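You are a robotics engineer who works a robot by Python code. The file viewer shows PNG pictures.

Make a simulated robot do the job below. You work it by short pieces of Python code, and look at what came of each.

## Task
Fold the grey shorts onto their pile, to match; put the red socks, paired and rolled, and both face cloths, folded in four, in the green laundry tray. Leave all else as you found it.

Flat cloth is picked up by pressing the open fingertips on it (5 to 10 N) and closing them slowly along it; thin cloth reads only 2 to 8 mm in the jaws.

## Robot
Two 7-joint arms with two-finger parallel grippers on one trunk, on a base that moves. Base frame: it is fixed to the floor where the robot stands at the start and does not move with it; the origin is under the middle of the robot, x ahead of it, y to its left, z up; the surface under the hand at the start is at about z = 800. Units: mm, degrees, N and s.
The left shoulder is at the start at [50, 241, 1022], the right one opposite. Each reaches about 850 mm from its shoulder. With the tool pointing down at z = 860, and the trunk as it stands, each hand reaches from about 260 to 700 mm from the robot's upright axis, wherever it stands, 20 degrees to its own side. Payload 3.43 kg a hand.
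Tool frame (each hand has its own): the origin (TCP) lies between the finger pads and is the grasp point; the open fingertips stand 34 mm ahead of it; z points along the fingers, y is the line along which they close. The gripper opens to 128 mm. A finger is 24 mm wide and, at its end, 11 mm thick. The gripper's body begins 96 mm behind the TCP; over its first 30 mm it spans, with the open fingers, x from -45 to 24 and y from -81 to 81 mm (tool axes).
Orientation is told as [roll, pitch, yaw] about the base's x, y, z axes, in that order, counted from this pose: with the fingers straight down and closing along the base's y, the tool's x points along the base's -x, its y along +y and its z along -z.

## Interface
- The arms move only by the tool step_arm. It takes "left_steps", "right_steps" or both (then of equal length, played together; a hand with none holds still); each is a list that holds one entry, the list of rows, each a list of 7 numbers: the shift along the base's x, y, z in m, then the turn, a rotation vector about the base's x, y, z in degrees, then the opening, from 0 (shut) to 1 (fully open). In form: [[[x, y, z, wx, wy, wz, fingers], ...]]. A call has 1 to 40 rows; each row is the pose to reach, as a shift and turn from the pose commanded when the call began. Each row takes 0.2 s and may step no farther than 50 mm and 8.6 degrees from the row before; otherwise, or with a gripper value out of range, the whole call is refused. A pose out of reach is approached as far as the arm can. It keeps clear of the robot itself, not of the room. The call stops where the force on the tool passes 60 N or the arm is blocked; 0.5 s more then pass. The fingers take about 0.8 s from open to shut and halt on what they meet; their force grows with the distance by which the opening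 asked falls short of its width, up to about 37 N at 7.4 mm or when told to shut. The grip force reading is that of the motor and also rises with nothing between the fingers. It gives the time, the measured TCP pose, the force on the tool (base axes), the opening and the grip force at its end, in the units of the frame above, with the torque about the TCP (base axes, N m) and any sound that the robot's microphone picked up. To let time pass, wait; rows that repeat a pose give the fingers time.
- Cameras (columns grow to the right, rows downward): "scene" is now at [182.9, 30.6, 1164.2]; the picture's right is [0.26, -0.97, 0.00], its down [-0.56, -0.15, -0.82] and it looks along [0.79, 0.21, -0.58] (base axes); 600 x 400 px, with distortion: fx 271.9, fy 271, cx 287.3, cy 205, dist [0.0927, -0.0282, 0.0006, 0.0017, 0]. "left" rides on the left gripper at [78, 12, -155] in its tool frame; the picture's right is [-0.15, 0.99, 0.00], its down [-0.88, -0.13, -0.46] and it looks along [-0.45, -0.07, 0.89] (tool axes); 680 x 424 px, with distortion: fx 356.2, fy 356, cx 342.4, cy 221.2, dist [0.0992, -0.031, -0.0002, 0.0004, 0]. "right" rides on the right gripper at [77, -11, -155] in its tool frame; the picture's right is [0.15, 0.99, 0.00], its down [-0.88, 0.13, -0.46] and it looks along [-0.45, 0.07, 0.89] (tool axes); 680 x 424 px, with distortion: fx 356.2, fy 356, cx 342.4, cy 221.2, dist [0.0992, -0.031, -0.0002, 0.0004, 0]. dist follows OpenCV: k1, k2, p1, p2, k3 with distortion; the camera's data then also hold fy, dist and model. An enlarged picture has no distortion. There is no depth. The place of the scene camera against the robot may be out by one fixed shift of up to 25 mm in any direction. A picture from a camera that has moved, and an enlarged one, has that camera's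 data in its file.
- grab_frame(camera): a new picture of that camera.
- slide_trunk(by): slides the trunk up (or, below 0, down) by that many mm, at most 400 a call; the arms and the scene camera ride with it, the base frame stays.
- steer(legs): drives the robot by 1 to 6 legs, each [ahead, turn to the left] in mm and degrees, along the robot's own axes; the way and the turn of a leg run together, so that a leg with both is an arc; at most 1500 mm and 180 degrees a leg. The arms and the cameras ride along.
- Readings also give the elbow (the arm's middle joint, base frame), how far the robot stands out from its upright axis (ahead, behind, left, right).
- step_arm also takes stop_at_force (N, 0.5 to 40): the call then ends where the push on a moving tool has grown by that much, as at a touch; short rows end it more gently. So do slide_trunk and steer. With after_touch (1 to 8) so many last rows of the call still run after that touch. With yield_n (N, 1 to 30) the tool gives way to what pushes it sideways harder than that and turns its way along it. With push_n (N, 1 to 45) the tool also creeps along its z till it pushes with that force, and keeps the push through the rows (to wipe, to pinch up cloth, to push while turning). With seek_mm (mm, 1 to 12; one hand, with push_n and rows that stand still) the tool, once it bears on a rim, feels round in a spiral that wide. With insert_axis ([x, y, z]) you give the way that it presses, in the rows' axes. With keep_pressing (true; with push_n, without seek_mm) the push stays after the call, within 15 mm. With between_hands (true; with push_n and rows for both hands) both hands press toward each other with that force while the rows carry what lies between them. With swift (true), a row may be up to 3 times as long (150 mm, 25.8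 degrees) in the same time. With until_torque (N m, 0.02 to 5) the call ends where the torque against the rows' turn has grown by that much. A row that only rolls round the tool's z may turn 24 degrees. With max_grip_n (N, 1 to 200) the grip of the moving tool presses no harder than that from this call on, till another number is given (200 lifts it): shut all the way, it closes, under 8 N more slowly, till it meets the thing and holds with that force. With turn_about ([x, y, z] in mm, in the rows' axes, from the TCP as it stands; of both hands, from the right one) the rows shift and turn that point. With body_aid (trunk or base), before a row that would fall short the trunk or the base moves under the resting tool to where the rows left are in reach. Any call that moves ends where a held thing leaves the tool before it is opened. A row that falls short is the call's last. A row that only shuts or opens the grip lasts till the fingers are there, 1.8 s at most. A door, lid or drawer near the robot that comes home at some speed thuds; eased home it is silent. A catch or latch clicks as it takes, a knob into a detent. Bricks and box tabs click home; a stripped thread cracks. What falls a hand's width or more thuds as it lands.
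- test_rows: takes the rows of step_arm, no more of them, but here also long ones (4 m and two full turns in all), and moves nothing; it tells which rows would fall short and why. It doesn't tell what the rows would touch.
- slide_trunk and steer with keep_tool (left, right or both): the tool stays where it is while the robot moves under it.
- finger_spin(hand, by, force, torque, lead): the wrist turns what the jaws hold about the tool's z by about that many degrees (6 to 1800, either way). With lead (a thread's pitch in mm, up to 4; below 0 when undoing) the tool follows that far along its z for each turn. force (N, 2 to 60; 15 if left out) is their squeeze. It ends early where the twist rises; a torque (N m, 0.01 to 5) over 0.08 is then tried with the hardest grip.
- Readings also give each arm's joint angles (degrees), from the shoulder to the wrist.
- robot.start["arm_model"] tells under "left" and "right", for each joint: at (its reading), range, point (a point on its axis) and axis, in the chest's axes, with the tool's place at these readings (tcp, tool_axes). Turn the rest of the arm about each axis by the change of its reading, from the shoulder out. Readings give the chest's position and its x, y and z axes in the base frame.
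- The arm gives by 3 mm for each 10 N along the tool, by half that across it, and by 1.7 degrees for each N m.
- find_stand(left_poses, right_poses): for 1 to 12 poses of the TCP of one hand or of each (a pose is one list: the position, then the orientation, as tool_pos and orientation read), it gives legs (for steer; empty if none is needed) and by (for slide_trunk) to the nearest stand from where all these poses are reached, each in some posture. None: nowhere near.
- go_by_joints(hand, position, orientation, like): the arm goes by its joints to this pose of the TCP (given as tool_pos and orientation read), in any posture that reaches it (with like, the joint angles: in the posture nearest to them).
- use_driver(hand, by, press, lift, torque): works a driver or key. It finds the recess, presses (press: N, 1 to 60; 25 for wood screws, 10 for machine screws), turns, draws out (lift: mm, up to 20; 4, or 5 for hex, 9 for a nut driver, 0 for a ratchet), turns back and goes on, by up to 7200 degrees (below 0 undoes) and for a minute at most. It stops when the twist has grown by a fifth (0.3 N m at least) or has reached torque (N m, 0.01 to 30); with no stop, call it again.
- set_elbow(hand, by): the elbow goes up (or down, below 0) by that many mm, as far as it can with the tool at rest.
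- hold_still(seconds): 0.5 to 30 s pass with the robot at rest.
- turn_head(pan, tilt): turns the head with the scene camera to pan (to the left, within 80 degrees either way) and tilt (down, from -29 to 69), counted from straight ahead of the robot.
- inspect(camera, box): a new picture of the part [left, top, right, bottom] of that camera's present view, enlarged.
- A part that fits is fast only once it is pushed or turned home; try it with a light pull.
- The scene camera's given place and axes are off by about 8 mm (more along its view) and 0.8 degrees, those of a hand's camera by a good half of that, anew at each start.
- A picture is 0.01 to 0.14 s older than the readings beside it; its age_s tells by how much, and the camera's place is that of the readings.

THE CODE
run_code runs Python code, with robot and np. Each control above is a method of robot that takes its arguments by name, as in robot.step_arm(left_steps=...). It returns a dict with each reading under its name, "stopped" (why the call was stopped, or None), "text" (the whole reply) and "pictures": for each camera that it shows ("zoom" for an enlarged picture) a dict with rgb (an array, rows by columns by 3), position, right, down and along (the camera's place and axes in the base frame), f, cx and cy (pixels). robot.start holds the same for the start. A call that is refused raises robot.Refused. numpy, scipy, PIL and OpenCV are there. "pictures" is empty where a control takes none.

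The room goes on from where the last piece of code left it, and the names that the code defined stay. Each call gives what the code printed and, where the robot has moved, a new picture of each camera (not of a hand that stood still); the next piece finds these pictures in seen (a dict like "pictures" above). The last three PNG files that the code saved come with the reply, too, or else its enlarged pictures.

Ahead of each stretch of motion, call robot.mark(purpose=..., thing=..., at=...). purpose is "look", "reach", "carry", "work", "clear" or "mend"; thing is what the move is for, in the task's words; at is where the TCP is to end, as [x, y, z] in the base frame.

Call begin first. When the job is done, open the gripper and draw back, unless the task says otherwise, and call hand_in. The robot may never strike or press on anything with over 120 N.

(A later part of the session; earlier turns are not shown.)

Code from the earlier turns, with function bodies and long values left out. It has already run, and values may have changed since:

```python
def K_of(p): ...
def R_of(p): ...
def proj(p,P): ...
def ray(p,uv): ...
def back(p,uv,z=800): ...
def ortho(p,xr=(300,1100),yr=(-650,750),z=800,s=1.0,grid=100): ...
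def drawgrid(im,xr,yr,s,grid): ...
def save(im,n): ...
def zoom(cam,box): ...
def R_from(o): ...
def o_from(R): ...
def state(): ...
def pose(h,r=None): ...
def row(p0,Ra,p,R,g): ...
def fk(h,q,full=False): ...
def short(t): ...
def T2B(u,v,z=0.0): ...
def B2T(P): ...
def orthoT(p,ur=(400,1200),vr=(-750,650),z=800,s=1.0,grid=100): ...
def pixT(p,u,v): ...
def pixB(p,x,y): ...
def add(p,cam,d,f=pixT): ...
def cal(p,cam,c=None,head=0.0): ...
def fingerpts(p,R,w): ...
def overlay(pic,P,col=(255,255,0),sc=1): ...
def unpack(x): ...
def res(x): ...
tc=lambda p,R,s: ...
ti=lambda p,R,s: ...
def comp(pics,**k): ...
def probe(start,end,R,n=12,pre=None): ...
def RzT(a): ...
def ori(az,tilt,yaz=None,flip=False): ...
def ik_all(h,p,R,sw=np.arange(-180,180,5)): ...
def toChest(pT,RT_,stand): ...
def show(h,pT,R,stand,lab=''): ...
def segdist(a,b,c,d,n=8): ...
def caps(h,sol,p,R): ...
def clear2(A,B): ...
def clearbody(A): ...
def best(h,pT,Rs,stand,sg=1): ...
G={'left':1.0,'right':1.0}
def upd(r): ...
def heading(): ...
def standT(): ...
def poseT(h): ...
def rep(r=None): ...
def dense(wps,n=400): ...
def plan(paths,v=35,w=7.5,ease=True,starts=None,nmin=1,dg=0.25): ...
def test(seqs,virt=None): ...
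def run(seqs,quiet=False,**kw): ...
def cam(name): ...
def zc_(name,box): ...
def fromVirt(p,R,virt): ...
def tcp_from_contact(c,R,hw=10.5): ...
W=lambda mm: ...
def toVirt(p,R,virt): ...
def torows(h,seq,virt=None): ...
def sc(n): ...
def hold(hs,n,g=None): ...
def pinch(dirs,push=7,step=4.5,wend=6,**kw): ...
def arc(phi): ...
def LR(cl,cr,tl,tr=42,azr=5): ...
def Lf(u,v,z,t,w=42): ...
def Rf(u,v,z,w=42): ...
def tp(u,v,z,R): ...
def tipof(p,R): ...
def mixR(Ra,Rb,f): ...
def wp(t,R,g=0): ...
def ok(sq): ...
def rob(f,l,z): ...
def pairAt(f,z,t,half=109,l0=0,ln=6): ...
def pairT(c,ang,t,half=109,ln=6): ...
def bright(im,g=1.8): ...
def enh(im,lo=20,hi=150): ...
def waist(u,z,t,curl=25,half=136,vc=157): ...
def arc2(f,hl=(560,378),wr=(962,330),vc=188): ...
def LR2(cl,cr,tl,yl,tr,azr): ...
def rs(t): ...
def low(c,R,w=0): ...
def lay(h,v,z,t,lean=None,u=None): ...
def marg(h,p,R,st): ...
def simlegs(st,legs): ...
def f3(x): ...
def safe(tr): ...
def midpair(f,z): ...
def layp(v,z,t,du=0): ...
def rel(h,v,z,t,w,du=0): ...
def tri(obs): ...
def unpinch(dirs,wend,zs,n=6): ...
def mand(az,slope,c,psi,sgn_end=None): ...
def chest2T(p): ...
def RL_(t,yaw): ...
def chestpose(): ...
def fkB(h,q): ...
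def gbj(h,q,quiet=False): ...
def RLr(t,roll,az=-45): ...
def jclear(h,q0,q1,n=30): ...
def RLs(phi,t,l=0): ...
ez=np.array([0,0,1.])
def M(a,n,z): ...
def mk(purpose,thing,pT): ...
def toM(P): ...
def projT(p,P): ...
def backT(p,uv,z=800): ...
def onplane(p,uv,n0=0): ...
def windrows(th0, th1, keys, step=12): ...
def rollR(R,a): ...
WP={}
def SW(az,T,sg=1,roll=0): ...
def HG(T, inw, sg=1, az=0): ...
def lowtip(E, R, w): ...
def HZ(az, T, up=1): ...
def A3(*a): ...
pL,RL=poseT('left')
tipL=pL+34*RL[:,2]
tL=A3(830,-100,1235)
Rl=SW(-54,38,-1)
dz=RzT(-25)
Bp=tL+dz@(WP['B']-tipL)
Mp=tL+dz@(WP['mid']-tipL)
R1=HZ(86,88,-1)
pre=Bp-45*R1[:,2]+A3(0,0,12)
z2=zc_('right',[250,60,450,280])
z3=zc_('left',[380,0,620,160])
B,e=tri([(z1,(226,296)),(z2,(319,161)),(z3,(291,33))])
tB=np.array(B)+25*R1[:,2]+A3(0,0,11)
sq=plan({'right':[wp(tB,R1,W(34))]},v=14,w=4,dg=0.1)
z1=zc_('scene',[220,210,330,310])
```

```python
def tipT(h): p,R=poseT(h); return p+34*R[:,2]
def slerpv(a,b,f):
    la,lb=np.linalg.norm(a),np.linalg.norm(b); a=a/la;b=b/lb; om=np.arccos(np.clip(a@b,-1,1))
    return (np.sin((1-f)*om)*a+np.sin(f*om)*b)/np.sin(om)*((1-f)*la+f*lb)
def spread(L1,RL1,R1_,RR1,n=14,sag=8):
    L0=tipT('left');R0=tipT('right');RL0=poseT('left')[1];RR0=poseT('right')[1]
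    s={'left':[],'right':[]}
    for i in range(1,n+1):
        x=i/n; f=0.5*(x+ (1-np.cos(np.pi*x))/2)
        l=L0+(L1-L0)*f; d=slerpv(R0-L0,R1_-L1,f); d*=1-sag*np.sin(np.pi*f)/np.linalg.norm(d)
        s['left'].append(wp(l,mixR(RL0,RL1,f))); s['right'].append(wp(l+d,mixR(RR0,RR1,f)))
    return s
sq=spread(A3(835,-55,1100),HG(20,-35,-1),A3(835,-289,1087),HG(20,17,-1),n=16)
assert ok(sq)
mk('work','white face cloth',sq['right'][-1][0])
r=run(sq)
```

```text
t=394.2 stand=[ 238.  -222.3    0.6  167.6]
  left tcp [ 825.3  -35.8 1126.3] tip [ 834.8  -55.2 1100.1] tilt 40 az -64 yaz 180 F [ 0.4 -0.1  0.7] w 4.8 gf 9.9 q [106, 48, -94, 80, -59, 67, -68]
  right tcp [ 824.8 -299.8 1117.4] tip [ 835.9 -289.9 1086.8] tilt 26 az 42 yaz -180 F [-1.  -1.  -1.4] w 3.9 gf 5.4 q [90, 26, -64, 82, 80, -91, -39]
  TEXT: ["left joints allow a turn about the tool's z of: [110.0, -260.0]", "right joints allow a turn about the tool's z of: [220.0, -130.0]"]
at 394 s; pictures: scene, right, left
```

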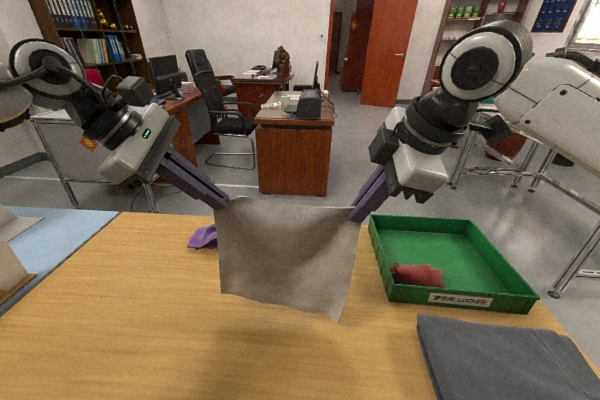

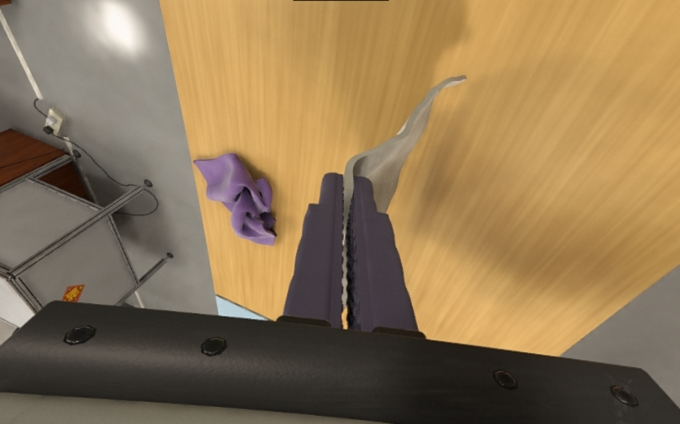

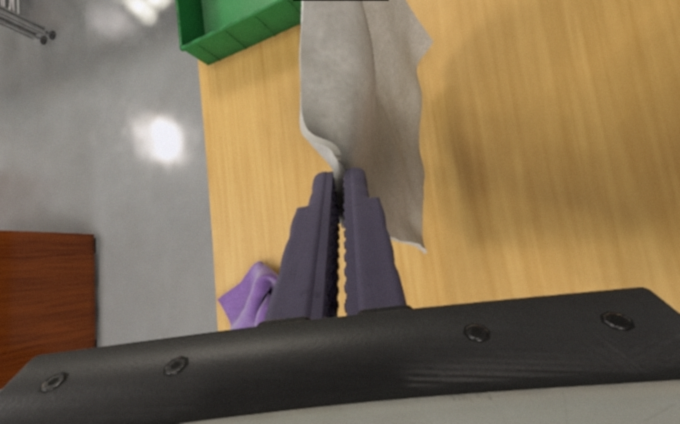

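```python
ps=cam('scene'); pr=cam('right'); pl=cam('left')
z1=zc_('scene',[190,180,390,335]); save(enh(z1['rgb'],20,200),'z1.png')
save(pl['rgb'],'l.png'); save(pr['rgb'],'r.png')
print(tri([(ps,(221,292)),(pl,(425,251)),(pr,(466,77))]))
print(tri([(ps,(221,292)),(pl,(425,251))]))
print(tri([(ps,(339,323)),(pl,(432,42))]))
```

```text
(array([841.6, -90.7, 781.6]), [98.7, 72.4, 166.1])
(array([846.5, -18.3, 853.9]), [1.7, 1.7])
(array([ 806. , -283. ,  830.8]), [1.1, 1.1])
at 397 s; pictures: z1.png, l.png, r.png
```

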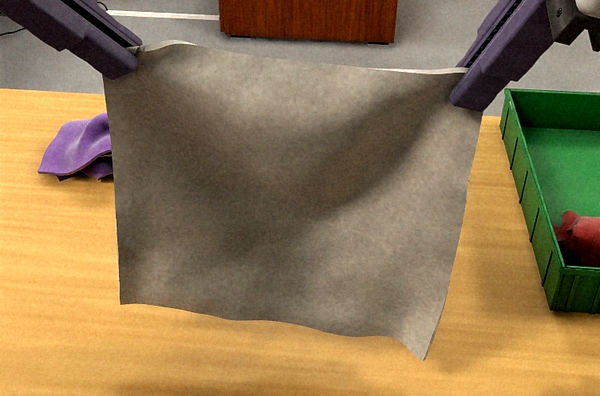

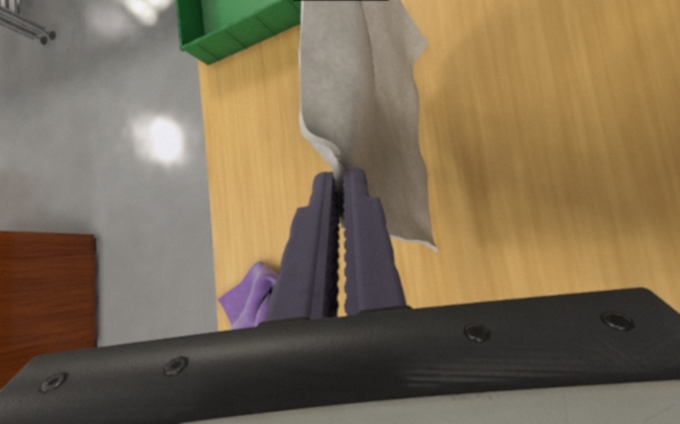

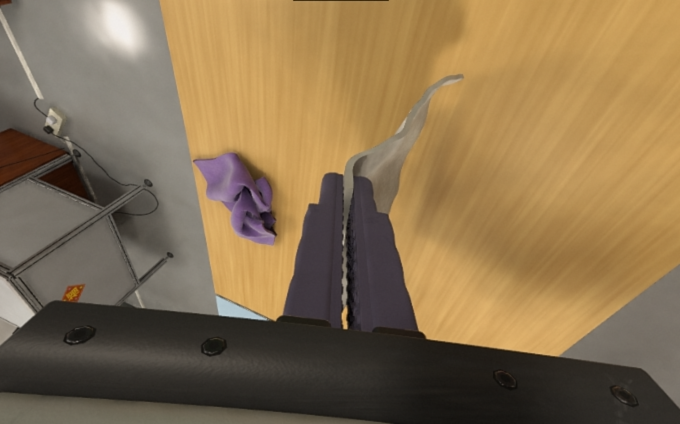

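```python
def both(u,z,T,inL=-33,inR=17,vL=-54,vR=-290,du=0,dz=5,g=0):
    return wp(A3(u+du,vL,z+dz),HG(T,inL,-1),g), wp(A3(u,vR,z),HG(T,inR,-1),g)
K=[both(842,1064,20,dz=4),both(862,1047,20,dz=0),both(890,1022,23,dz=0,du=-3),both(930,975,28,dz=0,du=-5),both(962,932,32,dz=0,du=-6)]
sq=plan({'left':[k[0] for k in K],'right':[k[1] for k in K]},v=14,w=4)
assert ok(sq)
mk('work','white face cloth',K[-1][1][0])
r=run(sq)
ps=cam('scene'); pr=cam('right'); pl=cam('left')
z1=zc_('scene',[200,220,380,330]); save(enh(z1['rgb'],20,220),'z1.png')
```

```text
t=401.0 stand=[ 238.  -222.3    0.6  168.8]
  left tcp [941.1 -35.  955.9] tip [956.2 -53.5 931.7] tilt 45 az -51 yaz -180 F [-0.7 -1.   0.6] w 4.8 gf 9.6 q [84, 34, -92, 55, -61, 46, -93]
  right tcp [ 944.6 -299.2  959.2] tip [ 961.7 -289.2  931.6] tilt 36 az 30 yaz -180 F [-1.3 -0.1  0.1] w 3.9 gf 5.0 q [75, 20, -69, 62, 64, -62, -54]
  TEXT: ["left joints allow a turn about the tool's z of: [80.0, -290.0]", "right joints allow a turn about the tool's z of: [260.0, -120.0]"]
at 401 s; pictures: scene, right, left, z1.png
```

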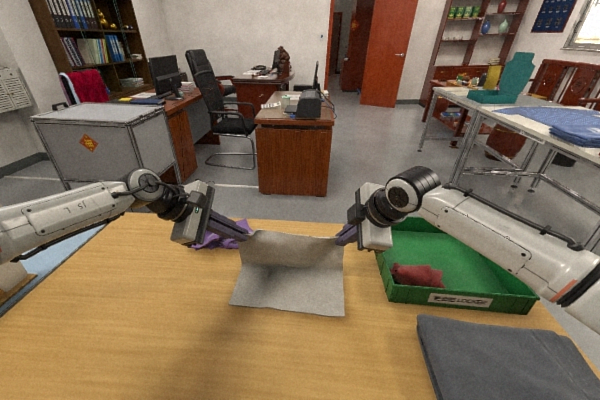

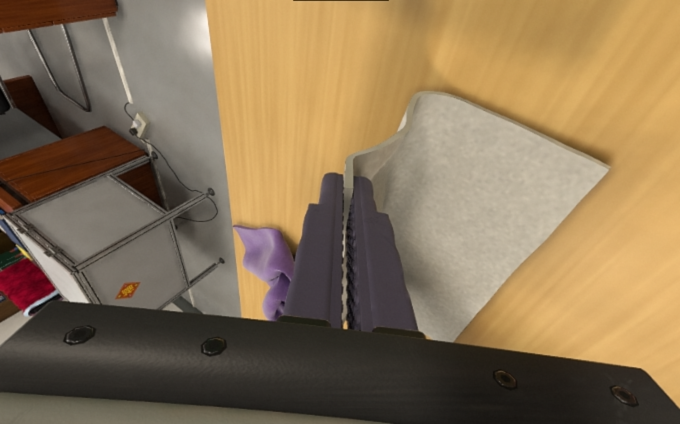

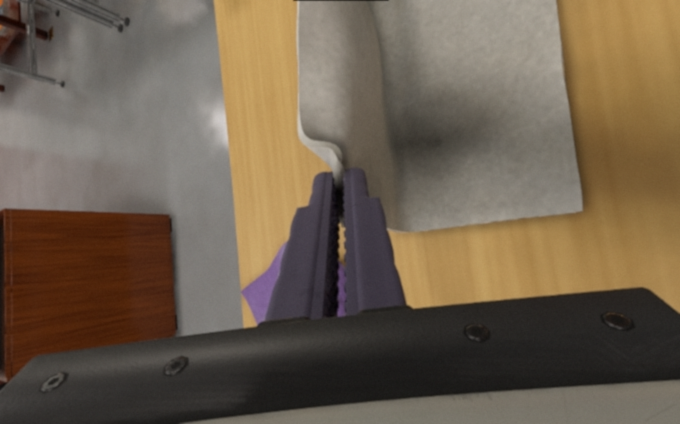

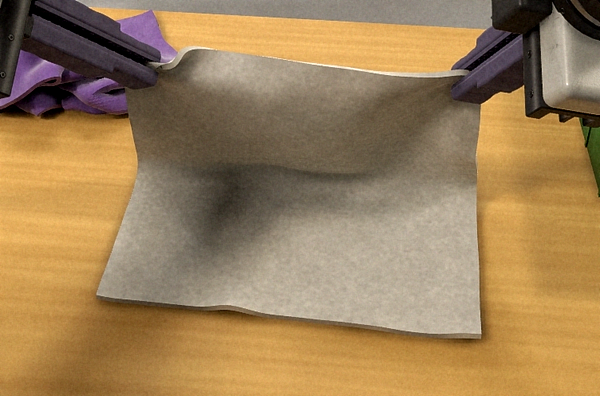

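```python
print('L',tri([(z1,(97,295)),(pl,(582,210))]),backT(pl,(582,210),805),backT(z1,(97,295),805))
print('R',tri([(z1,(481,334)),(pr,(606,168))]),backT(pr,(606,168),805),backT(z1,(481,334),805))
print('side L',backT(pl,(420,231),805),'side R',backT(pr,(455,95),805))
def onU(p,uv,u):
    A=backT(p,uv,900); B=backT(p,uv,1100); return A+(u-A[0])/(B[0]-A[0])*(B-A)
for uv in [(128,90),(160,68),(190,50),(320,62),(465,72),(481,100),(453,95),(155,88)]: print(uv,np.round(onU(z1,uv,955)))
print(tipT('left'),tipT('right'))
z2=zc_('scene',[215,215,275,260]); save(enh(z2['rgb'],20,220),'z2.png')
z3=zc_('left',[280,100,400,240]); save(enh(z3['rgb'],20,220),'z3.png')
```

```text
L (array([856.4, -27.3, 801.9]), [0.8, 0.8]) [856.55932022 -27.91748871 805.        ] [853.55078699 -27.61824908 805.        ]
R (array([ 843.1, -301.3,  808.8]), [0.8, 0.8]) [ 842.83515818 -298.79714529  805.        ] [ 845.37889356 -302.5701014   805.        ]
side L [970.65740771 -29.77658344 805.        ] side R [ 951.17046821 -308.70758977  805.        ]
(128, 90) [955. -36. 913.]
(160, 68) [955. -62. 936.]
(190, 50) [955. -85. 955.]
(320, 62) [ 955. -181.  950.]
(465, 72) [ 955. -285.  949.]
(481, 100) [ 955. -299.  924.]
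(453, 95) [ 955. -279.  927.]
(155, 88) [955. -57. 917.]
[956.22122221 -53.50765317 931.71036952] [ 961.70527009 -289.16858132  931.59346433]
at 401 s; pictures: z2.png, z3.png
```

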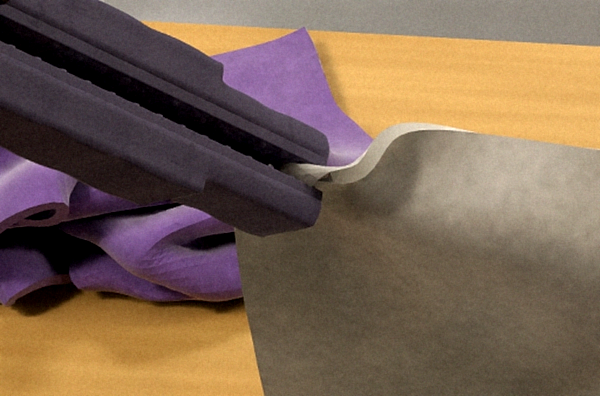

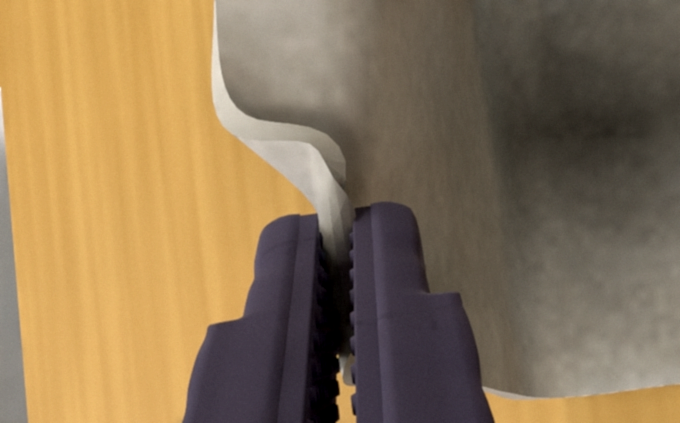

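```python
K=[both(937,905,35,inL=-33,vL=-49,du=-4,dz=0),both(907,872,38,inL=-32,vL=-45,du=-1,dz=0),both(884,843,41,inL=-31,vL=-42,du=1,dz=0),both(869,824,42,inL=-30,vL=-41,du=2,dz=2)]
sq=plan({'left':[k[0] for k in K],'right':[k[1] for k in K]},v=13,w=4)
assert ok(sq)
mk('work','white face cloth',K[-1][1][0])
r=run(sq)
ps=cam('scene'); pr=cam('right'); pl=cam('left')
z1=zc_('scene',[200,240,380,340]); save(enh(z1['rgb'],20,220),'z1.png')
```

```text
t=404.5 stand=[ 238.  -222.3    0.6  168.8]
  left tcp [850.4 -25.1 848.2] tip [870.1 -42.2 826.4] tilt 50 az -41 yaz -180 F [-0.8 -2.7  0.3] w 4.8 gf 9.8 q [80, 48, -112, 86, -87, 11, -70]
  right tcp [ 847.  -299.7  848.5] tip [ 868.7 -289.7  824.3] tilt 45 az 25 yaz -180 F [-1.6  2.5 -1.5] w 3.9 gf 5.1 q [56, 33, -75, 93, 32, -51, -27]
  TEXT: ["left joints allow a turn about the tool's z of: [100.0, -360.0]", "right joints allow a turn about the tool's z of: [230.0, -220.0]"]
at 404 s; pictures: scene, right, left, z1.png
```

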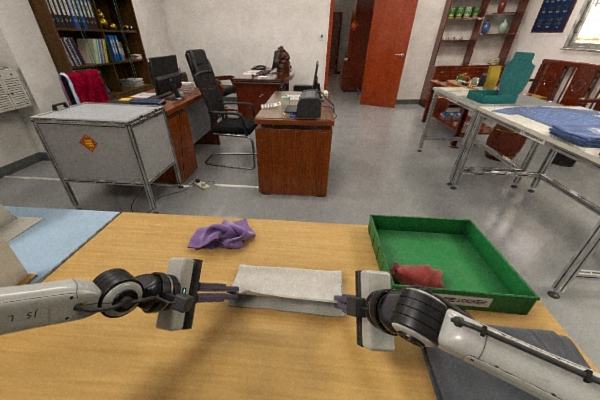

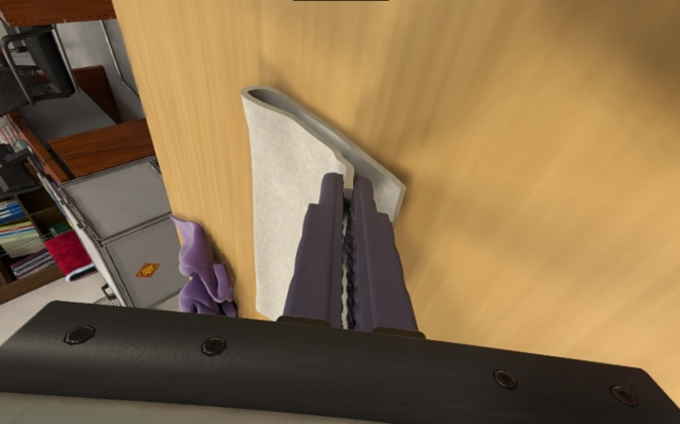

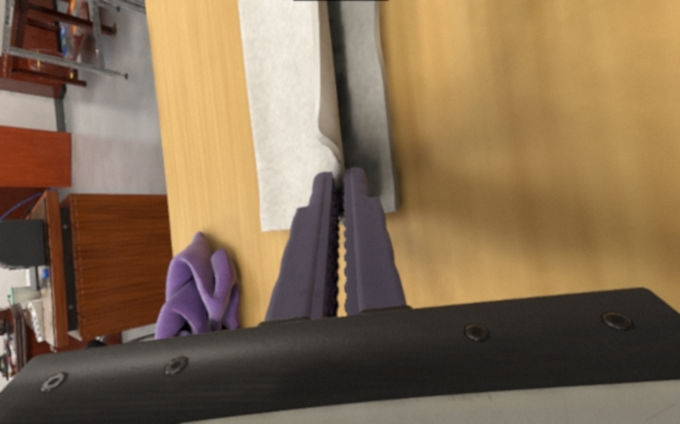

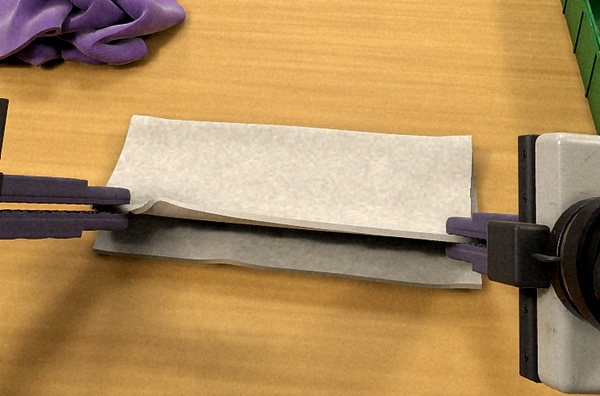

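```python
def onV(p,uv,v):
    A=backT(p,uv,800); B=backT(p,uv,900); return A+(v-A[1])/(B[1]-A[1])*(B-A)
z2=zc_('right',[230,70,430,240]); save(enh(z2['rgb'],20,220),'z2.png')
print('bottom corners',backT(pl,(395,210),805),backT(pr,(405,186),805),backT(z1,(481,284),805),backT(z1,(94,251),805))
print('fold ends',tri([(z1,(133,115)),(pl,(262,231))]),tri([(z1,(472,136)),(pr,(242,92))]))
for zz in (826,832,838,844):
    print(zz,np.round(backT(z1,(300,223),zz)),np.round(backT(pl,(322,20),zz)),np.round(backT(z1,(200,210),zz)),np.round(backT(pl,(324,110),zz)))
```

```text
bottom corners [853.09622174 -26.4775359  805.        ] [ 843.38140748 -301.3037706   805.        ] [ 845.98342184 -302.52067134  805.        ] [848.86374091 -26.85171089 805.        ]
fold ends (array([971.2, -27.7, 821.5]), [0.2, 0.2]) (array([ 969.6, -304. ,  822.2]), [1.3, 1.3])
826 [ 870. -174.  826.] [ 872. -140.  826.] [ 875. -101.  826.] [880. -91. 826.]
832 [ 864. -174.  832.] [ 866. -135.  832.] [ 870. -102.  832.] [873. -87. 832.]
838 [ 859. -175.  838.] [ 860. -129.  838.] [ 864. -103.  838.] [867. -84. 838.]
844 [ 854. -175.  844.] [ 854. -124.  844.] [ 859. -104.  844.] [861. -81. 844.]
at 404 s; pictures: z2.png
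```

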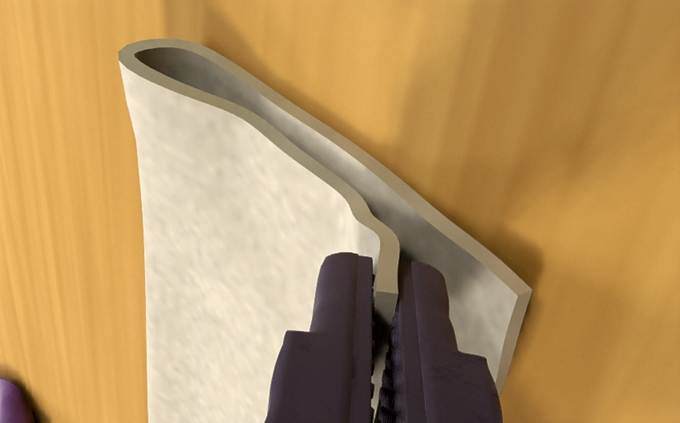

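```python
RLf=HG(42,-30,-1); RRf=HG(42,17,-1)
tl=A3(869,-42,826); tr_=A3(867,-290,824)
def VT(yaz,T=0,az=0):
    # near-vertical tool, closing axis horizontal at azimuth yaz, leaning T about it toward az side
    y=A3(np.cos(np.radians(yaz)),np.sin(np.radians(yaz)),0); h=np.cross(y,ez)
    if h@A3(np.cos(np.radians(az)),np.sin(np.radians(az)),0)<0: h=-h
    z=h*np.sin(np.radians(T))-ez*np.cos(np.radians(T)); return np.column_stack([np.cross(y,z),y,z])
V38=(238,-222,38,169)
for yaz in (90,-90):
    show('right',*wp(A3(910,-164,805),VT(yaz,0))[:2],V38,'pinch %d'%yaz)
    show('right',*wp(A3(870,-240,900),VT(yaz,15))[:2],standT(),'hover %d'%yaz)
for sg in (1,-1):
    show('right',*wp(A3(1125,-492,900),SW(-3,45,sg))[:2],V38,'tray %d'%sg)
    show('right',*wp(A3(1075,-492,835),SW(-3,42,sg))[:2],V38,'tray %d'%sg)
    show('right',*wp(A3(1125,-638,900),SW(-6,45,sg))[:2],V38,'tray2 %d'%sg)
pathL=[wp(tl+A3(2,0,4),RLf,W(16)),wp(tl+A3(-10,22,8),RLf,W(20)),wp(tl+A3(-35,50,35),RLf,W(30)),wp(A3(780,10,960),HG(35,-30,-1),W(50))]
pathR=[wp(tr_+A3(2,0,4),RRf,W(16)),wp(tr_+A3(-16,-20,8),RRf,W(20)),wp(tr_+A3(-35,-30,35),RRf,W(30)),wp(A3(850,-275,900),mixR(RRf,VT(90,15),0.7),W(60))]
s1=plan({'left':pathL[:1],'right':pathR[:1]},dg=0.05,ease=False)
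s2=plan({'left':pathL[1:3],'right':pathR[1:3]},v=11,ease=False,starts={'left':pathL[0],'right':pathR[0]})
s3=plan({'left':pathL[3:],'right':pathR[3:]},v=25,w=7.5,starts={'left':pathL[2],'right':pathR[2]})
sq={h:s1[h]+s2[h]+s3[h] for h in s1}; print(ok(sq),len(sq['left']))
```

```text
pinch 90 right sw -30 130 best 100 [  82.   44.  -99.   62.  -88.   74. -123.] m 41 elb [ 285. -441.  -36.]
pinch 90 right sw -30 130 best 100 [ 82.  44. -99.  62.  92. -74.  57.] m 41 elb [ 285. -441.  -36.]
hover 90 right sw 30 150 best 90 [  87.    5.  -91.   56. -104.   78. -126.] m 28 elb [ 360. -246.  -15.]
hover 90 right sw 0 150 best 90 [ 87.   5. -91.  56.  76. -78.  54.] m 28 elb [ 360. -246.  -15.]
pinch -90 right sw -30 130 best 100 [ 82.  44. -99.  62. -88.  74.  57.] m 41 elb [ 285. -441.  -36.]
pinch -90 right sw -30 130 best 100 [  82.   44.  -99.   62.   92.  -74. -123.] m 41 elb [ 285. -441.  -36.]
hover -90 right sw 30 150 best 90 [  87.    5.  -91.   56. -104.   78.   54.] m 28 elb [ 360. -246.  -15.]
hover -90 right sw 0 150 best 90 [  87.    5.  -91.   56.   76.  -78. -126.] m 28 elb [ 360. -246.  -15.]
tray 1 right sw 20 160 best 100 [  65.   81.  -79.   68. -120.   38.  -44.] m 44 elb [ 112. -545.  -25.]
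tray 1 right sw -30 160 best 50 [ 19.  58.   7.  68.  35. -59. 111.] m 56 elb [ 121. -505. -149.]
tray 1 right sw 20 160 best 110 [  61.   84.  -88.   76. -127.   33.  -29.] m 37 elb [  94. -548.  -24.]
tray 1 right sw -30 160 best 50 [  4.  52.  17.  76.  32. -59. 113.] m 56 elb [  84. -488. -185.]
tray2 1 right sw 10 160 best 80 [  10.   76.   -5.   50. -110.   40.  -81.] m 48 elb [  82. -542.  -70.]
tray2 1 right sw -30 150 best -30 [ 48.  40.  66.  50.  -6. -64.  55.] m 48 elb [ 221. -456. -145.]
tray -1 right sw 20 160 best 90 [  37.   79.  -43.   68. -124.   43.  131.] m 40 elb [ 106. -542.  -51.]
tray -1 right sw -30 160 best 80 [ 24.  74. -23.  68.  51. -47. -54.] m 66 elb [ 105. -537.  -78.]
tray -1 right sw 20 160 best 90 [   4.   76.  -15.   76. -132.   43.  138.] m 32 elb [  74. -540.  -80.]
tray -1 right sw -30 160 best 90 [  4.  76. -15.  76.  48. -43. -42.] m 68 elb [  74. -540.  -80.]
tray2 -1 right sw 10 160 best 80 [  10.   76.   -5.   50. -110.   40.   99.] m 48 elb [  82. -542.  -70.]
tray2 -1 right sw -30 150 best -20 [  43.   42.   60.   50.    1.  -64. -120.] m 48 elb [ 205. -463. -153.]
True 21
at 404 s; pictures: scene
```

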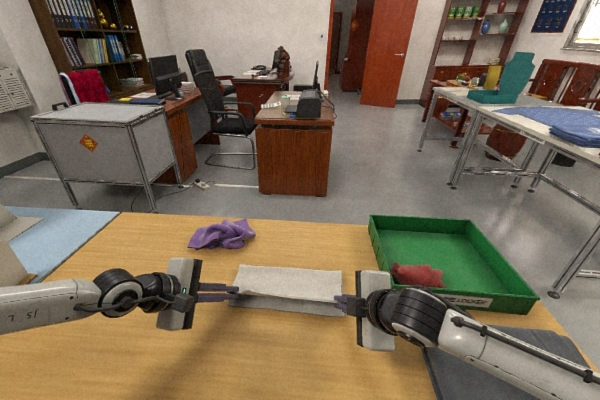

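```python
mk('clear','white face cloth',pathR[-1][0])
r=run(sq)
ps=cam('scene'); pr=cam('right'); pl=cam('left')
z1=zc_('scene',[200,240,380,340]); save(enh(z1['rgb'],20,220),'z1.png')
```

```text
t=409.2 stand=[ 238.  -222.3    0.6  169. ]
  left tcp [764.   27.8 984.1] tip [781.   10.9 959.9] tilt 45 az -45 yaz 180 F [-0.4 -0.6 -0.3] w 50.8 gf 0.1 q [97, 71, -106, 110, -82, 37, -68]
  right tcp [ 835.6 -275.8  930.6] tip [ 850.2 -275.7  899.9] tilt 25 az 0 yaz 115 F [-1.5 -0.5 -1.5] w 58.9 gf 0.1 q [62, 13, -58, 83, 37, -94, 26]
  TEXT: ["left joints allow a turn about the tool's z of: [100.0, -240.0]", "right joints allow a turn about the tool's z of: [180.0, -220.0]"]
at 409 s; pictures: scene, right, left, z1.png
```

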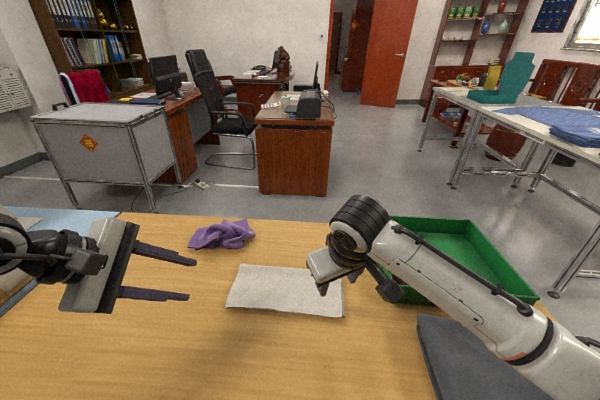

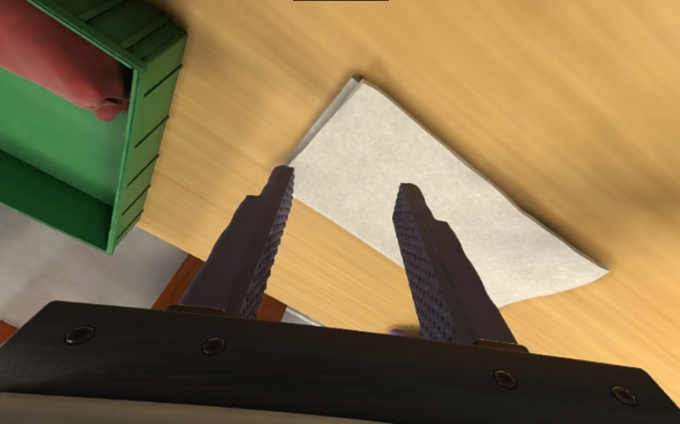

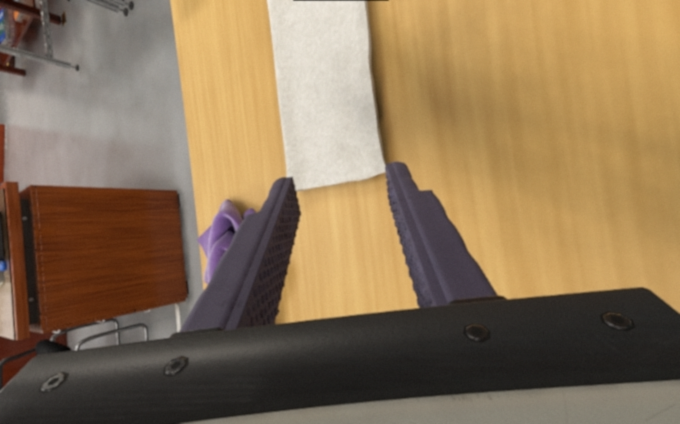

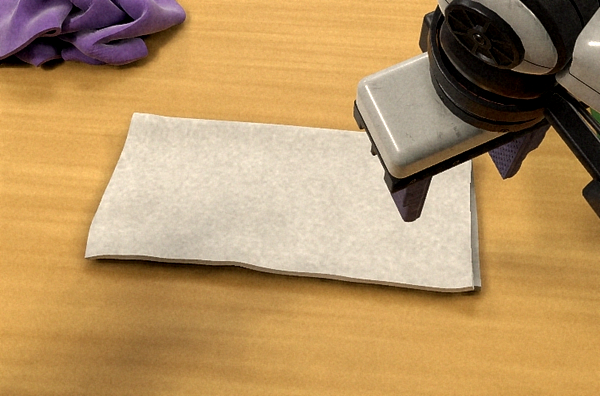

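```python
cs={'NL':backT(z1,(86,257),811),'NR':backT(z1,(473,287),811),'NRb':backT(z1,(481,287),806),'FL':backT(z1,(133,113),821),'FR':A3(969.6,-304,822)}
for k,v in cs.items(): print(k,np.round(v))
print(backT(pr,(608,270),811),backT(pr,(364,81),811),backT(pr,(357,75),806))
tr=simlegs(standT(),[[0,37.5]]); print(safe(tr))
print('left would ride to',toVirt(*poseT('left'),V38)[0])
mk('reach','white face cloth',A3(908,-164,838))
r=upd(robot.steer(legs=[[0,37.5]],keep_tool='right')); rep(r)
r=upd(robot.turn_head(pan=-42,tilt=36))
```

```text
NL [839. -24. 811.]
NR [ 839. -296.  811.]
NRb [ 843. -302.  806.]
FL [974. -27. 821.]
FR [ 970. -304.  822.]
[840.93202453 -26.4985691  811.        ] [ 838.27126836 -293.00013644  811.        ] [ 840.76514961 -298.60824174  806.        ]
edge margin 40.0 leg dist 583.0 u range 238.0 238.0
True
left would ride to [503.99721789 296.26970785 984.1       ]
t=415.6 stand=[ 241.3 -222.6   38.8  169.4]
  left tcp [498.2 297.9 983.8] tip [522.  295.1 959.7] tilt 45 az -7 yaz -142 F [-1.8 -1.   1.2] w 50.8 gf 0.1 q [98, 71, -108, 110, -82, 36, -68]
  right tcp [ 835.5 -270.9  930.9] tip [ 850.2 -270.7  900.2] tilt 25 az 1 yaz 116 F [-0.4  0.6  0.3] w 58.9 gf 0.1 q [31, 72, -34, 123, 52, -92, 50]
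at 417 s; pictures: scene, right, left
```

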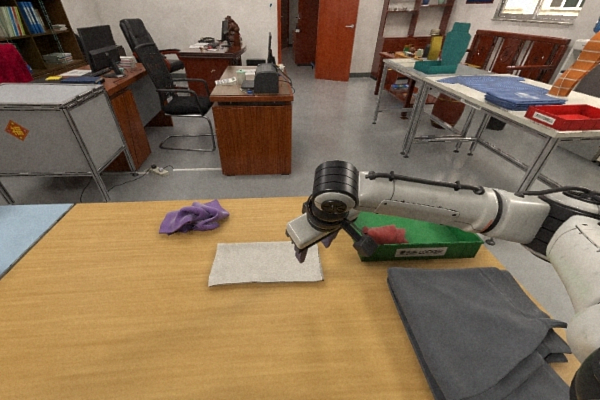

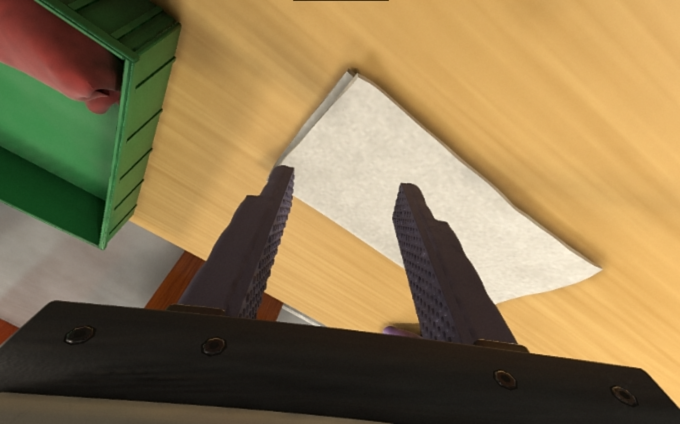

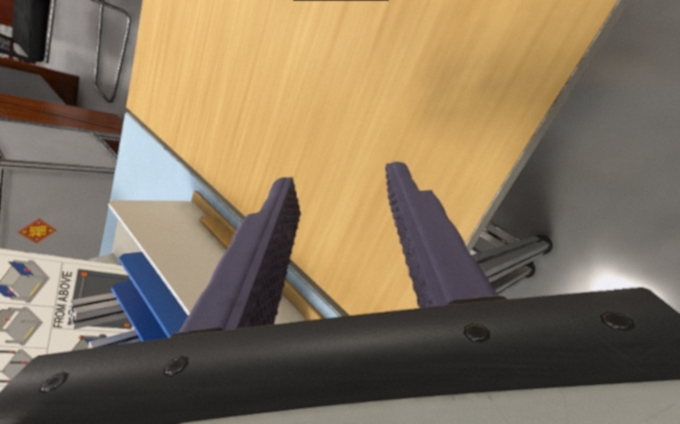

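```python
Rm=VT(90,0)
c=A3(906,-163.5,814)
path=[wp(A3(895,-190,870),mixR(poseT('right')[1],Rm,0.8),W(80)),wp(c+A3(0,0,22),Rm,W(80)),wp(c,Rm,W(80))]
sq=plan({'right':path},v=22,w=6)
assert ok(sq)
mk('reach','white face cloth',path[-1][0])
r=run(sq,quiet=True)
def symp(h,w0,step=4.5,wend=20,push=7,nhold=4,**kw):
    ws=[w0]*nhold+list(np.arange(w0-step,wend,-step))
    rows=[[0.,0.,0.,0.,0.,0.,float(W(w))] for w in ws]+[[0.,0.,0.,0.,0.,0.,0.]]*3
    r=upd(robot.step_arm(**{h+'_steps':[rows]},push_n=push,insert_axis=[0,0,-1],**kw)); G[h]=0.0; rep(r); return r
mk('work','white face cloth',path[-1][0])
r=symp('right',80,max_grip_n=20)
z1=zc_('scene',[190,220,340,310]); save(enh(z1['rgb'],20,220),'z1.png')
```

```text
t=424.5 stand=[ 241.3 -222.5   38.8  169.4]
  left tcp [497.6 298.1 983.9] tip [521.4 295.2 959.8] tilt 45 az -7 yaz -142 F [-0.8 -1.1  1.1] w 50.8 gf 0.0 q [98, 71, -108, 110, -82, 36, -68]
  right tcp [ 906.  -163.4  842.1] tip [ 906.1 -163.3  808.1] tilt 0 az 27 yaz 90 F [-1.3  0.1  7.5] w 13.4 gf 17.7 q [52, 36, -38, 65, 51, -98, 50]
  TEXT: ["right joints allow a turn about the tool's z of: [170.0, -230.0]"]
at 425 s; pictures: scene, right, z1.png
```

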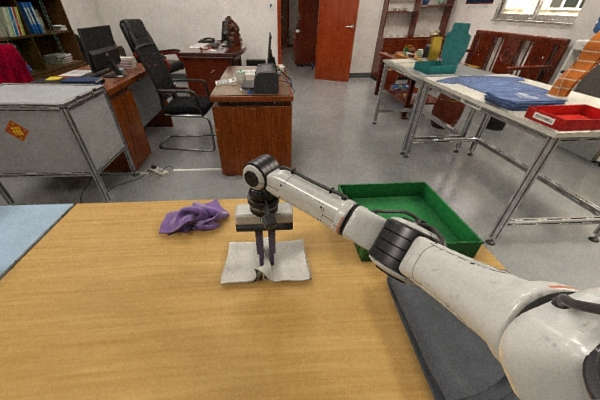

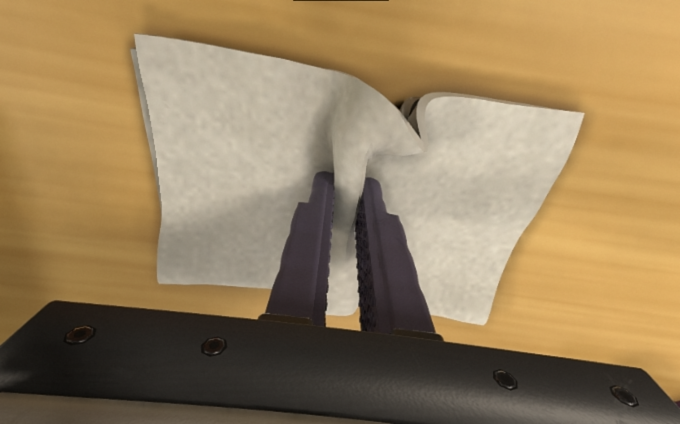

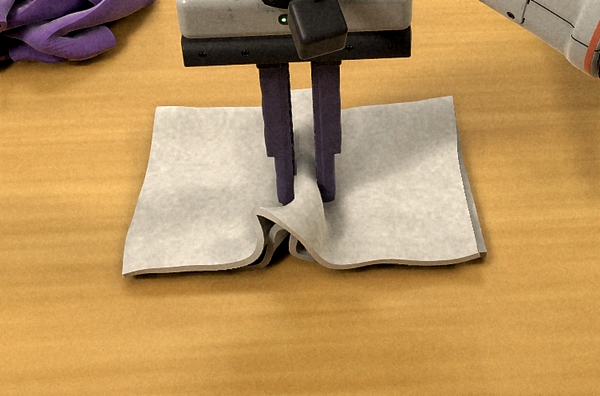

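```python
path=[wp(A3(906,-163,860),Rm),wp(A3(908,-165,930),Rm),wp(A3(935,-205,985),mixR(Rm,SW(-3,40,-1),0.25))]
sq=plan({'right':path},v=16,w=5)
assert ok(sq)
mk('carry','white face cloth',A3(1052,-490,860))
r=run(sq)
z1=zc_('scene',[215,160,355,270]); save(enh(z1['rgb'],20,220),'z1.png')
```

```text
t=427.9 stand=[ 241.3 -222.6   38.8  168.6]
  left tcp [498.1 298.1 983.8] tip [521.9 295.2 959.7] tilt 45 az -7 yaz -142 F [-0.8 -0.5  0.7] w 50.8 gf 0.0 q [98, 71, -107, 110, -82, 36, -68]
  right tcp [ 930.1 -201.8 1014.8] tip [ 935.2 -205.6  981.4] tilt 11 az -37 yaz 110 F [-1.8  0.  -0.5] w 11.9 gf 17.5 q [78, 48, -60, 74, 65, -109, 36]
  TEXT: ["right joints allow a turn about the tool's z of: [140.0, -210.0]"]
at 428 s; pictures: scene, right, z1.png
```

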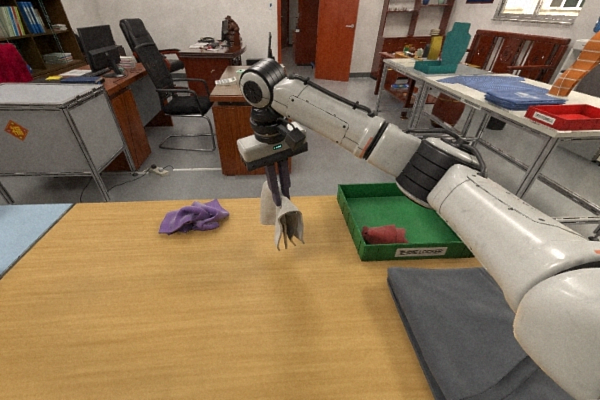

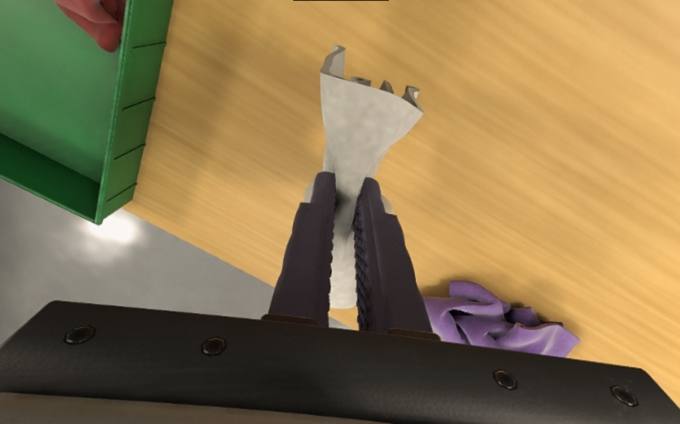

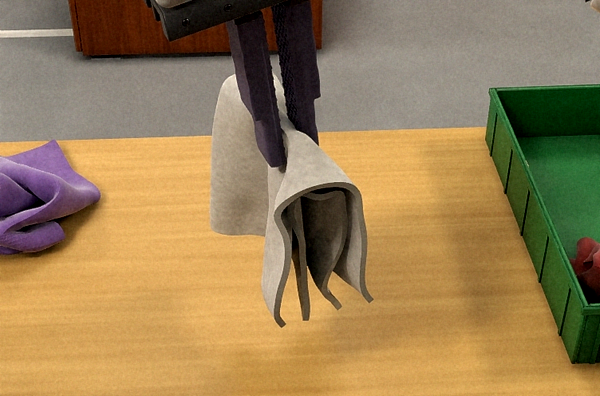

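```python
Rt=SW(0,48,-1)
path=[wp(A3(1020,-350,995),mixR(poseT('right')[1],Rt,0.55)),wp(A3(1085,-470,975),Rt),wp(A3(1092,-494,935),Rt)]
sq=plan({'right':path},v=24,w=6)
assert ok(sq)
r=run(sq)
upd(robot.hold_still(seconds=0.5))
ps=cam('scene'); pr=cam('right')
z1=zc_('scene',[335,160,445,250]); save(enh(z1['rgb'],20,220),'z1.png')
```

```text
t=432.8 stand=[ 241.3 -222.6   38.8  168.6]
  left tcp [498.2 297.9 983.8] tip [522.  295.1 959.7] tilt 45 az -7 yaz -142 F [-0.6 -1.   1. ] w 50.8 gf 0.0 q [98, 71, -107, 110, -82, 36, -68]
  right tcp [1066.3 -493.8  958.4] tip [1091.6 -493.9  935.7] tilt 48 az -0 yaz 180 F [ 0.4  1.2 -0.3] w 11.3 gf 17.7 q [56, 93, -72, 84, 56, -36, -37]
  TEXT: ["right joints allow a turn about the tool's z of: [210.0, -130.0]"]
at 434 s; pictures: scene, right, z1.png
```

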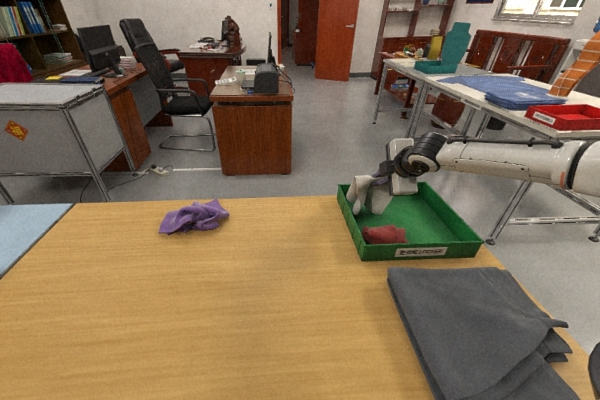

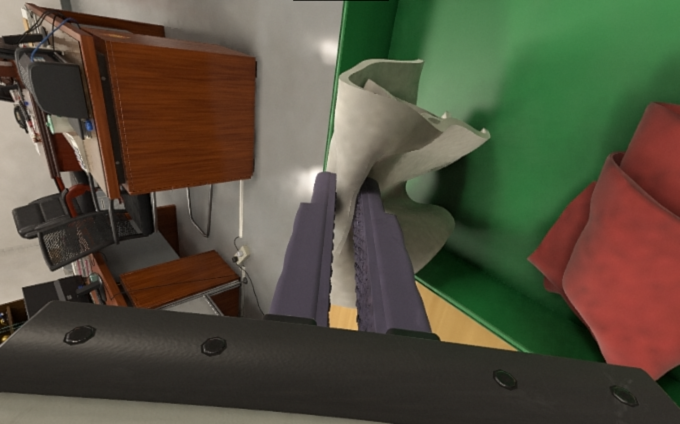

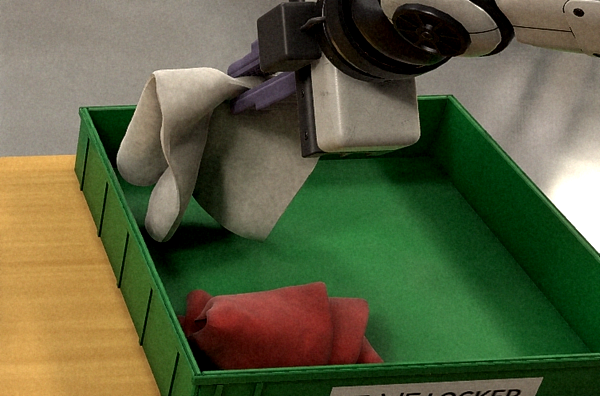

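```python
z2=zc_('right',[300,40,520,300]); save(enh(z2['rgb'],10,200),'z2.png')
print('near open',tri([(z1,(265,238)),(pr,(488,135))]))
print('near fold',tri([(z1,(160,240)),(pr,(453,222))]))
print('far open',onV(pr,(422,62),-556),onV(pr,(422,62),-540))
print('far fold',onV(z1,(130,183),-430),onV(z1,(130,183),-440), onV(z1,(153,72),-430))
for uv in [(82,108),(447,97),(196,375)]: print(np.round(backT(z1,uv,860)))
```

```text
near open (array([1076.8, -521.9,  817.2]), [0.7, 0.7])
near fold (array([1083.8, -446.9,  812.8]), [1.5, 1.5])
far open [1207.34544528 -556.          733.93927731] [1462.30817543 -540.          385.66585252]
far fold [1122.51480923 -430.          838.97767211] [1150.46852562 -440.          819.14522034] [1113.76321817 -430.          938.55400405]
[1197. -408.  860.]
[1196. -703.  860.]
[ 897. -408.  860.]
at 434 s; pictures: z2.png
```

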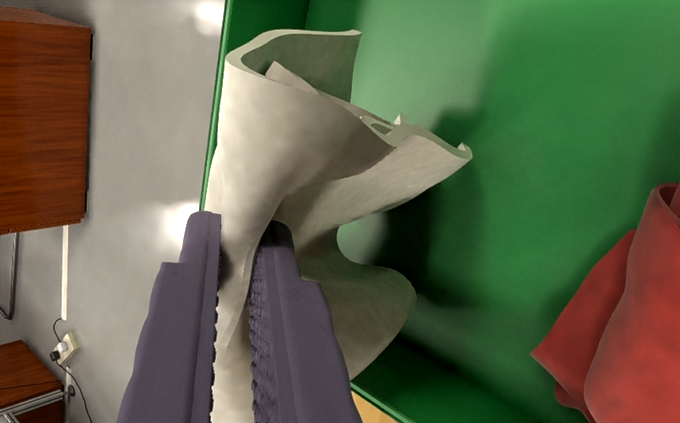

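```python
for uv in [(417,279),(480,319),(525,349)]: print('left rim',np.round(backT(pr,uv,860)))
for uv in [(344,2),(335,90),(326,165)]: print('far rim',np.round(backT(pr,uv,860)))
vv=-496
def tq(u,z,T,g=0): return wp(A3(u,vv,z),SW(0,T,-1),g)
out=[tq(1125,975,50),tq(1180,996,54),tq(1228,994,56),tq(1232,972,56)]
backp=[tq(1190,953,54),tq(1148,918,50),tq(1118,882,46),tq(1096,852,43),tq(1078,836,42)]
sq=plan({'right':out+backp},v=18,w=5); print(ok(sq))
for p in out[2:]+backp[-1:]: show('right',p[0],p[1],standT())
```

```text
left rim [1074. -414.  860.]
left rim [1021. -415.  860.]
left rim [ 991. -415.  860.]
far rim [1197. -590.  860.]
far rim [1195. -530.  860.]
far rim [1195. -465.  860.]
True
 right sw 10 160 best 70 [  61.   67.  -46.   40. -121.   37.  103.] m 38 elb [ 176. -520.  -53.]
 right sw -30 150 best -30 [  63.   37.   49.   40.   -8.  -52. -118.] m 38 elb [ 269. -438.  -98.]
 right sw 10 130 best 60 [  56.   62.  -33.   36. -127.   37.   97.] m 34 elb [ 188. -510.  -72.]
 right sw -30 130 best -30 [  62.   37.   50.   36.   -7.  -48. -118.] m 34 elb [ 266. -441. -100.]
 right sw 20 150 best 90 [  -7.   76.   -4.   76. -128.   40.  131.] m 36 elb [  61. -541.  -79.]
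 right sw -30 160 best 100 [ -1.  82. -18.  76.  55. -35. -43.] m 65 elb [  69. -547.  -50.]
at 434 s; pictures: scene
```

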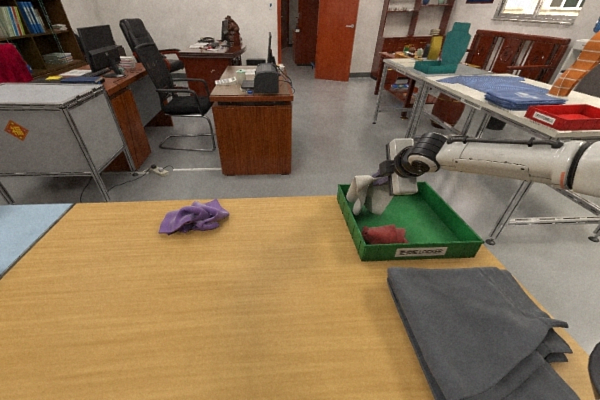

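```python
sq=plan({'right':out+backp[:2]},v=17,w=5); assert ok(sq)
r=run(sq)
z1=zc_('scene',[335,160,445,250]); save(enh(z1['rgb'],20,220),'z1.png')
```

```text
t=438.0 stand=[ 241.3 -222.6   38.8  169.5]
  left tcp [498.1 298.  983.8] tip [521.9 295.1 959.7] tilt 45 az -7 yaz -142 F [-1.1 -0.6  1.2] w 50.8 gf 0.1 q [98, 71, -108, 110, -82, 36, -68]
  right tcp [1122.2 -496.8  939.5] tip [1148.3 -496.7  917.7] tilt 50 az 0 yaz 180 F [-1.2  0.9  0.3] w 11.3 gf 17.6 q [57, 82, -71, 65, 60, -31, -48]
  TEXT: ["right joints allow a turn about the tool's z of: [220.0, -120.0]"]
at 438 s; pictures: scene, right, z1.png
```

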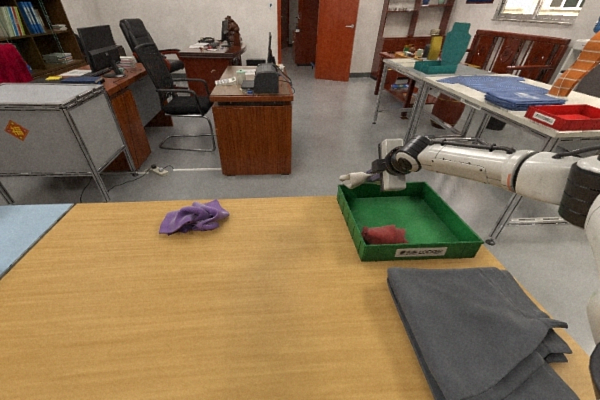

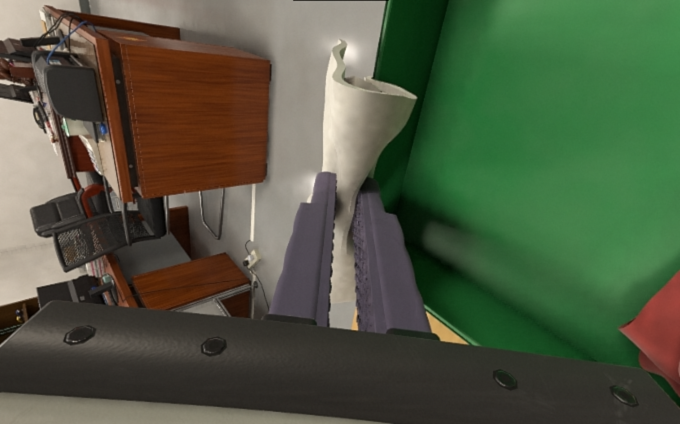

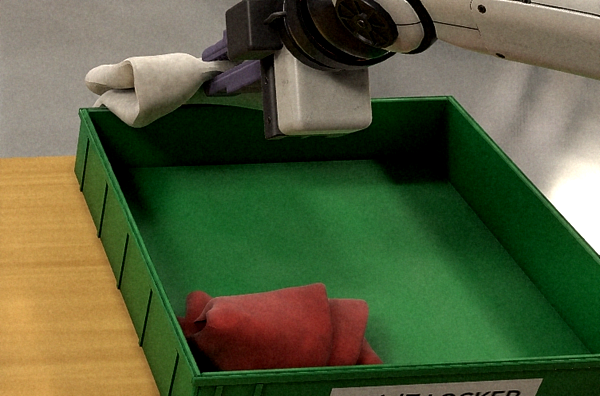

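```python
def tq(u,v,z,T,g=0): return wp(A3(u,v,z),SW(0,T,-1),g)
path=[tq(1122,-504,885,47),tq(1098,-510,856,44),tq(1080,-511,838,42),tq(1067,-511,831,42)]
sq=plan({'right':path},v=11,w=5); assert ok(sq)
r=run(sq)
z1=zc_('scene',[335,165,445,255]); save(enh(z1['rgb'],20,220),'z1.png')
```

```text
t=441.0 stand=[ 241.3 -222.6   38.8  169.5]
  left tcp [498.1 298.1 983.8] tip [521.9 295.2 959.7] tilt 45 az -7 yaz -142 F [-1.1 -0.6  1.2] w 50.8 gf 0.1 q [98, 71, -108, 110, -82, 36, -68]
  right tcp [1044.5 -510.4  856.3] tip [1067.2 -510.4  831. ] tilt 42 az -0 yaz 180 F [ 0.5  1.3 -0.7] w 11.3 gf 16.8 q [47, 88, -77, 77, 57, -27, -35]
  TEXT: ["right joints allow a turn about the tool's z of: [200.0, -130.0]"]
at 441 s; pictures: scene, right, z1.png
```

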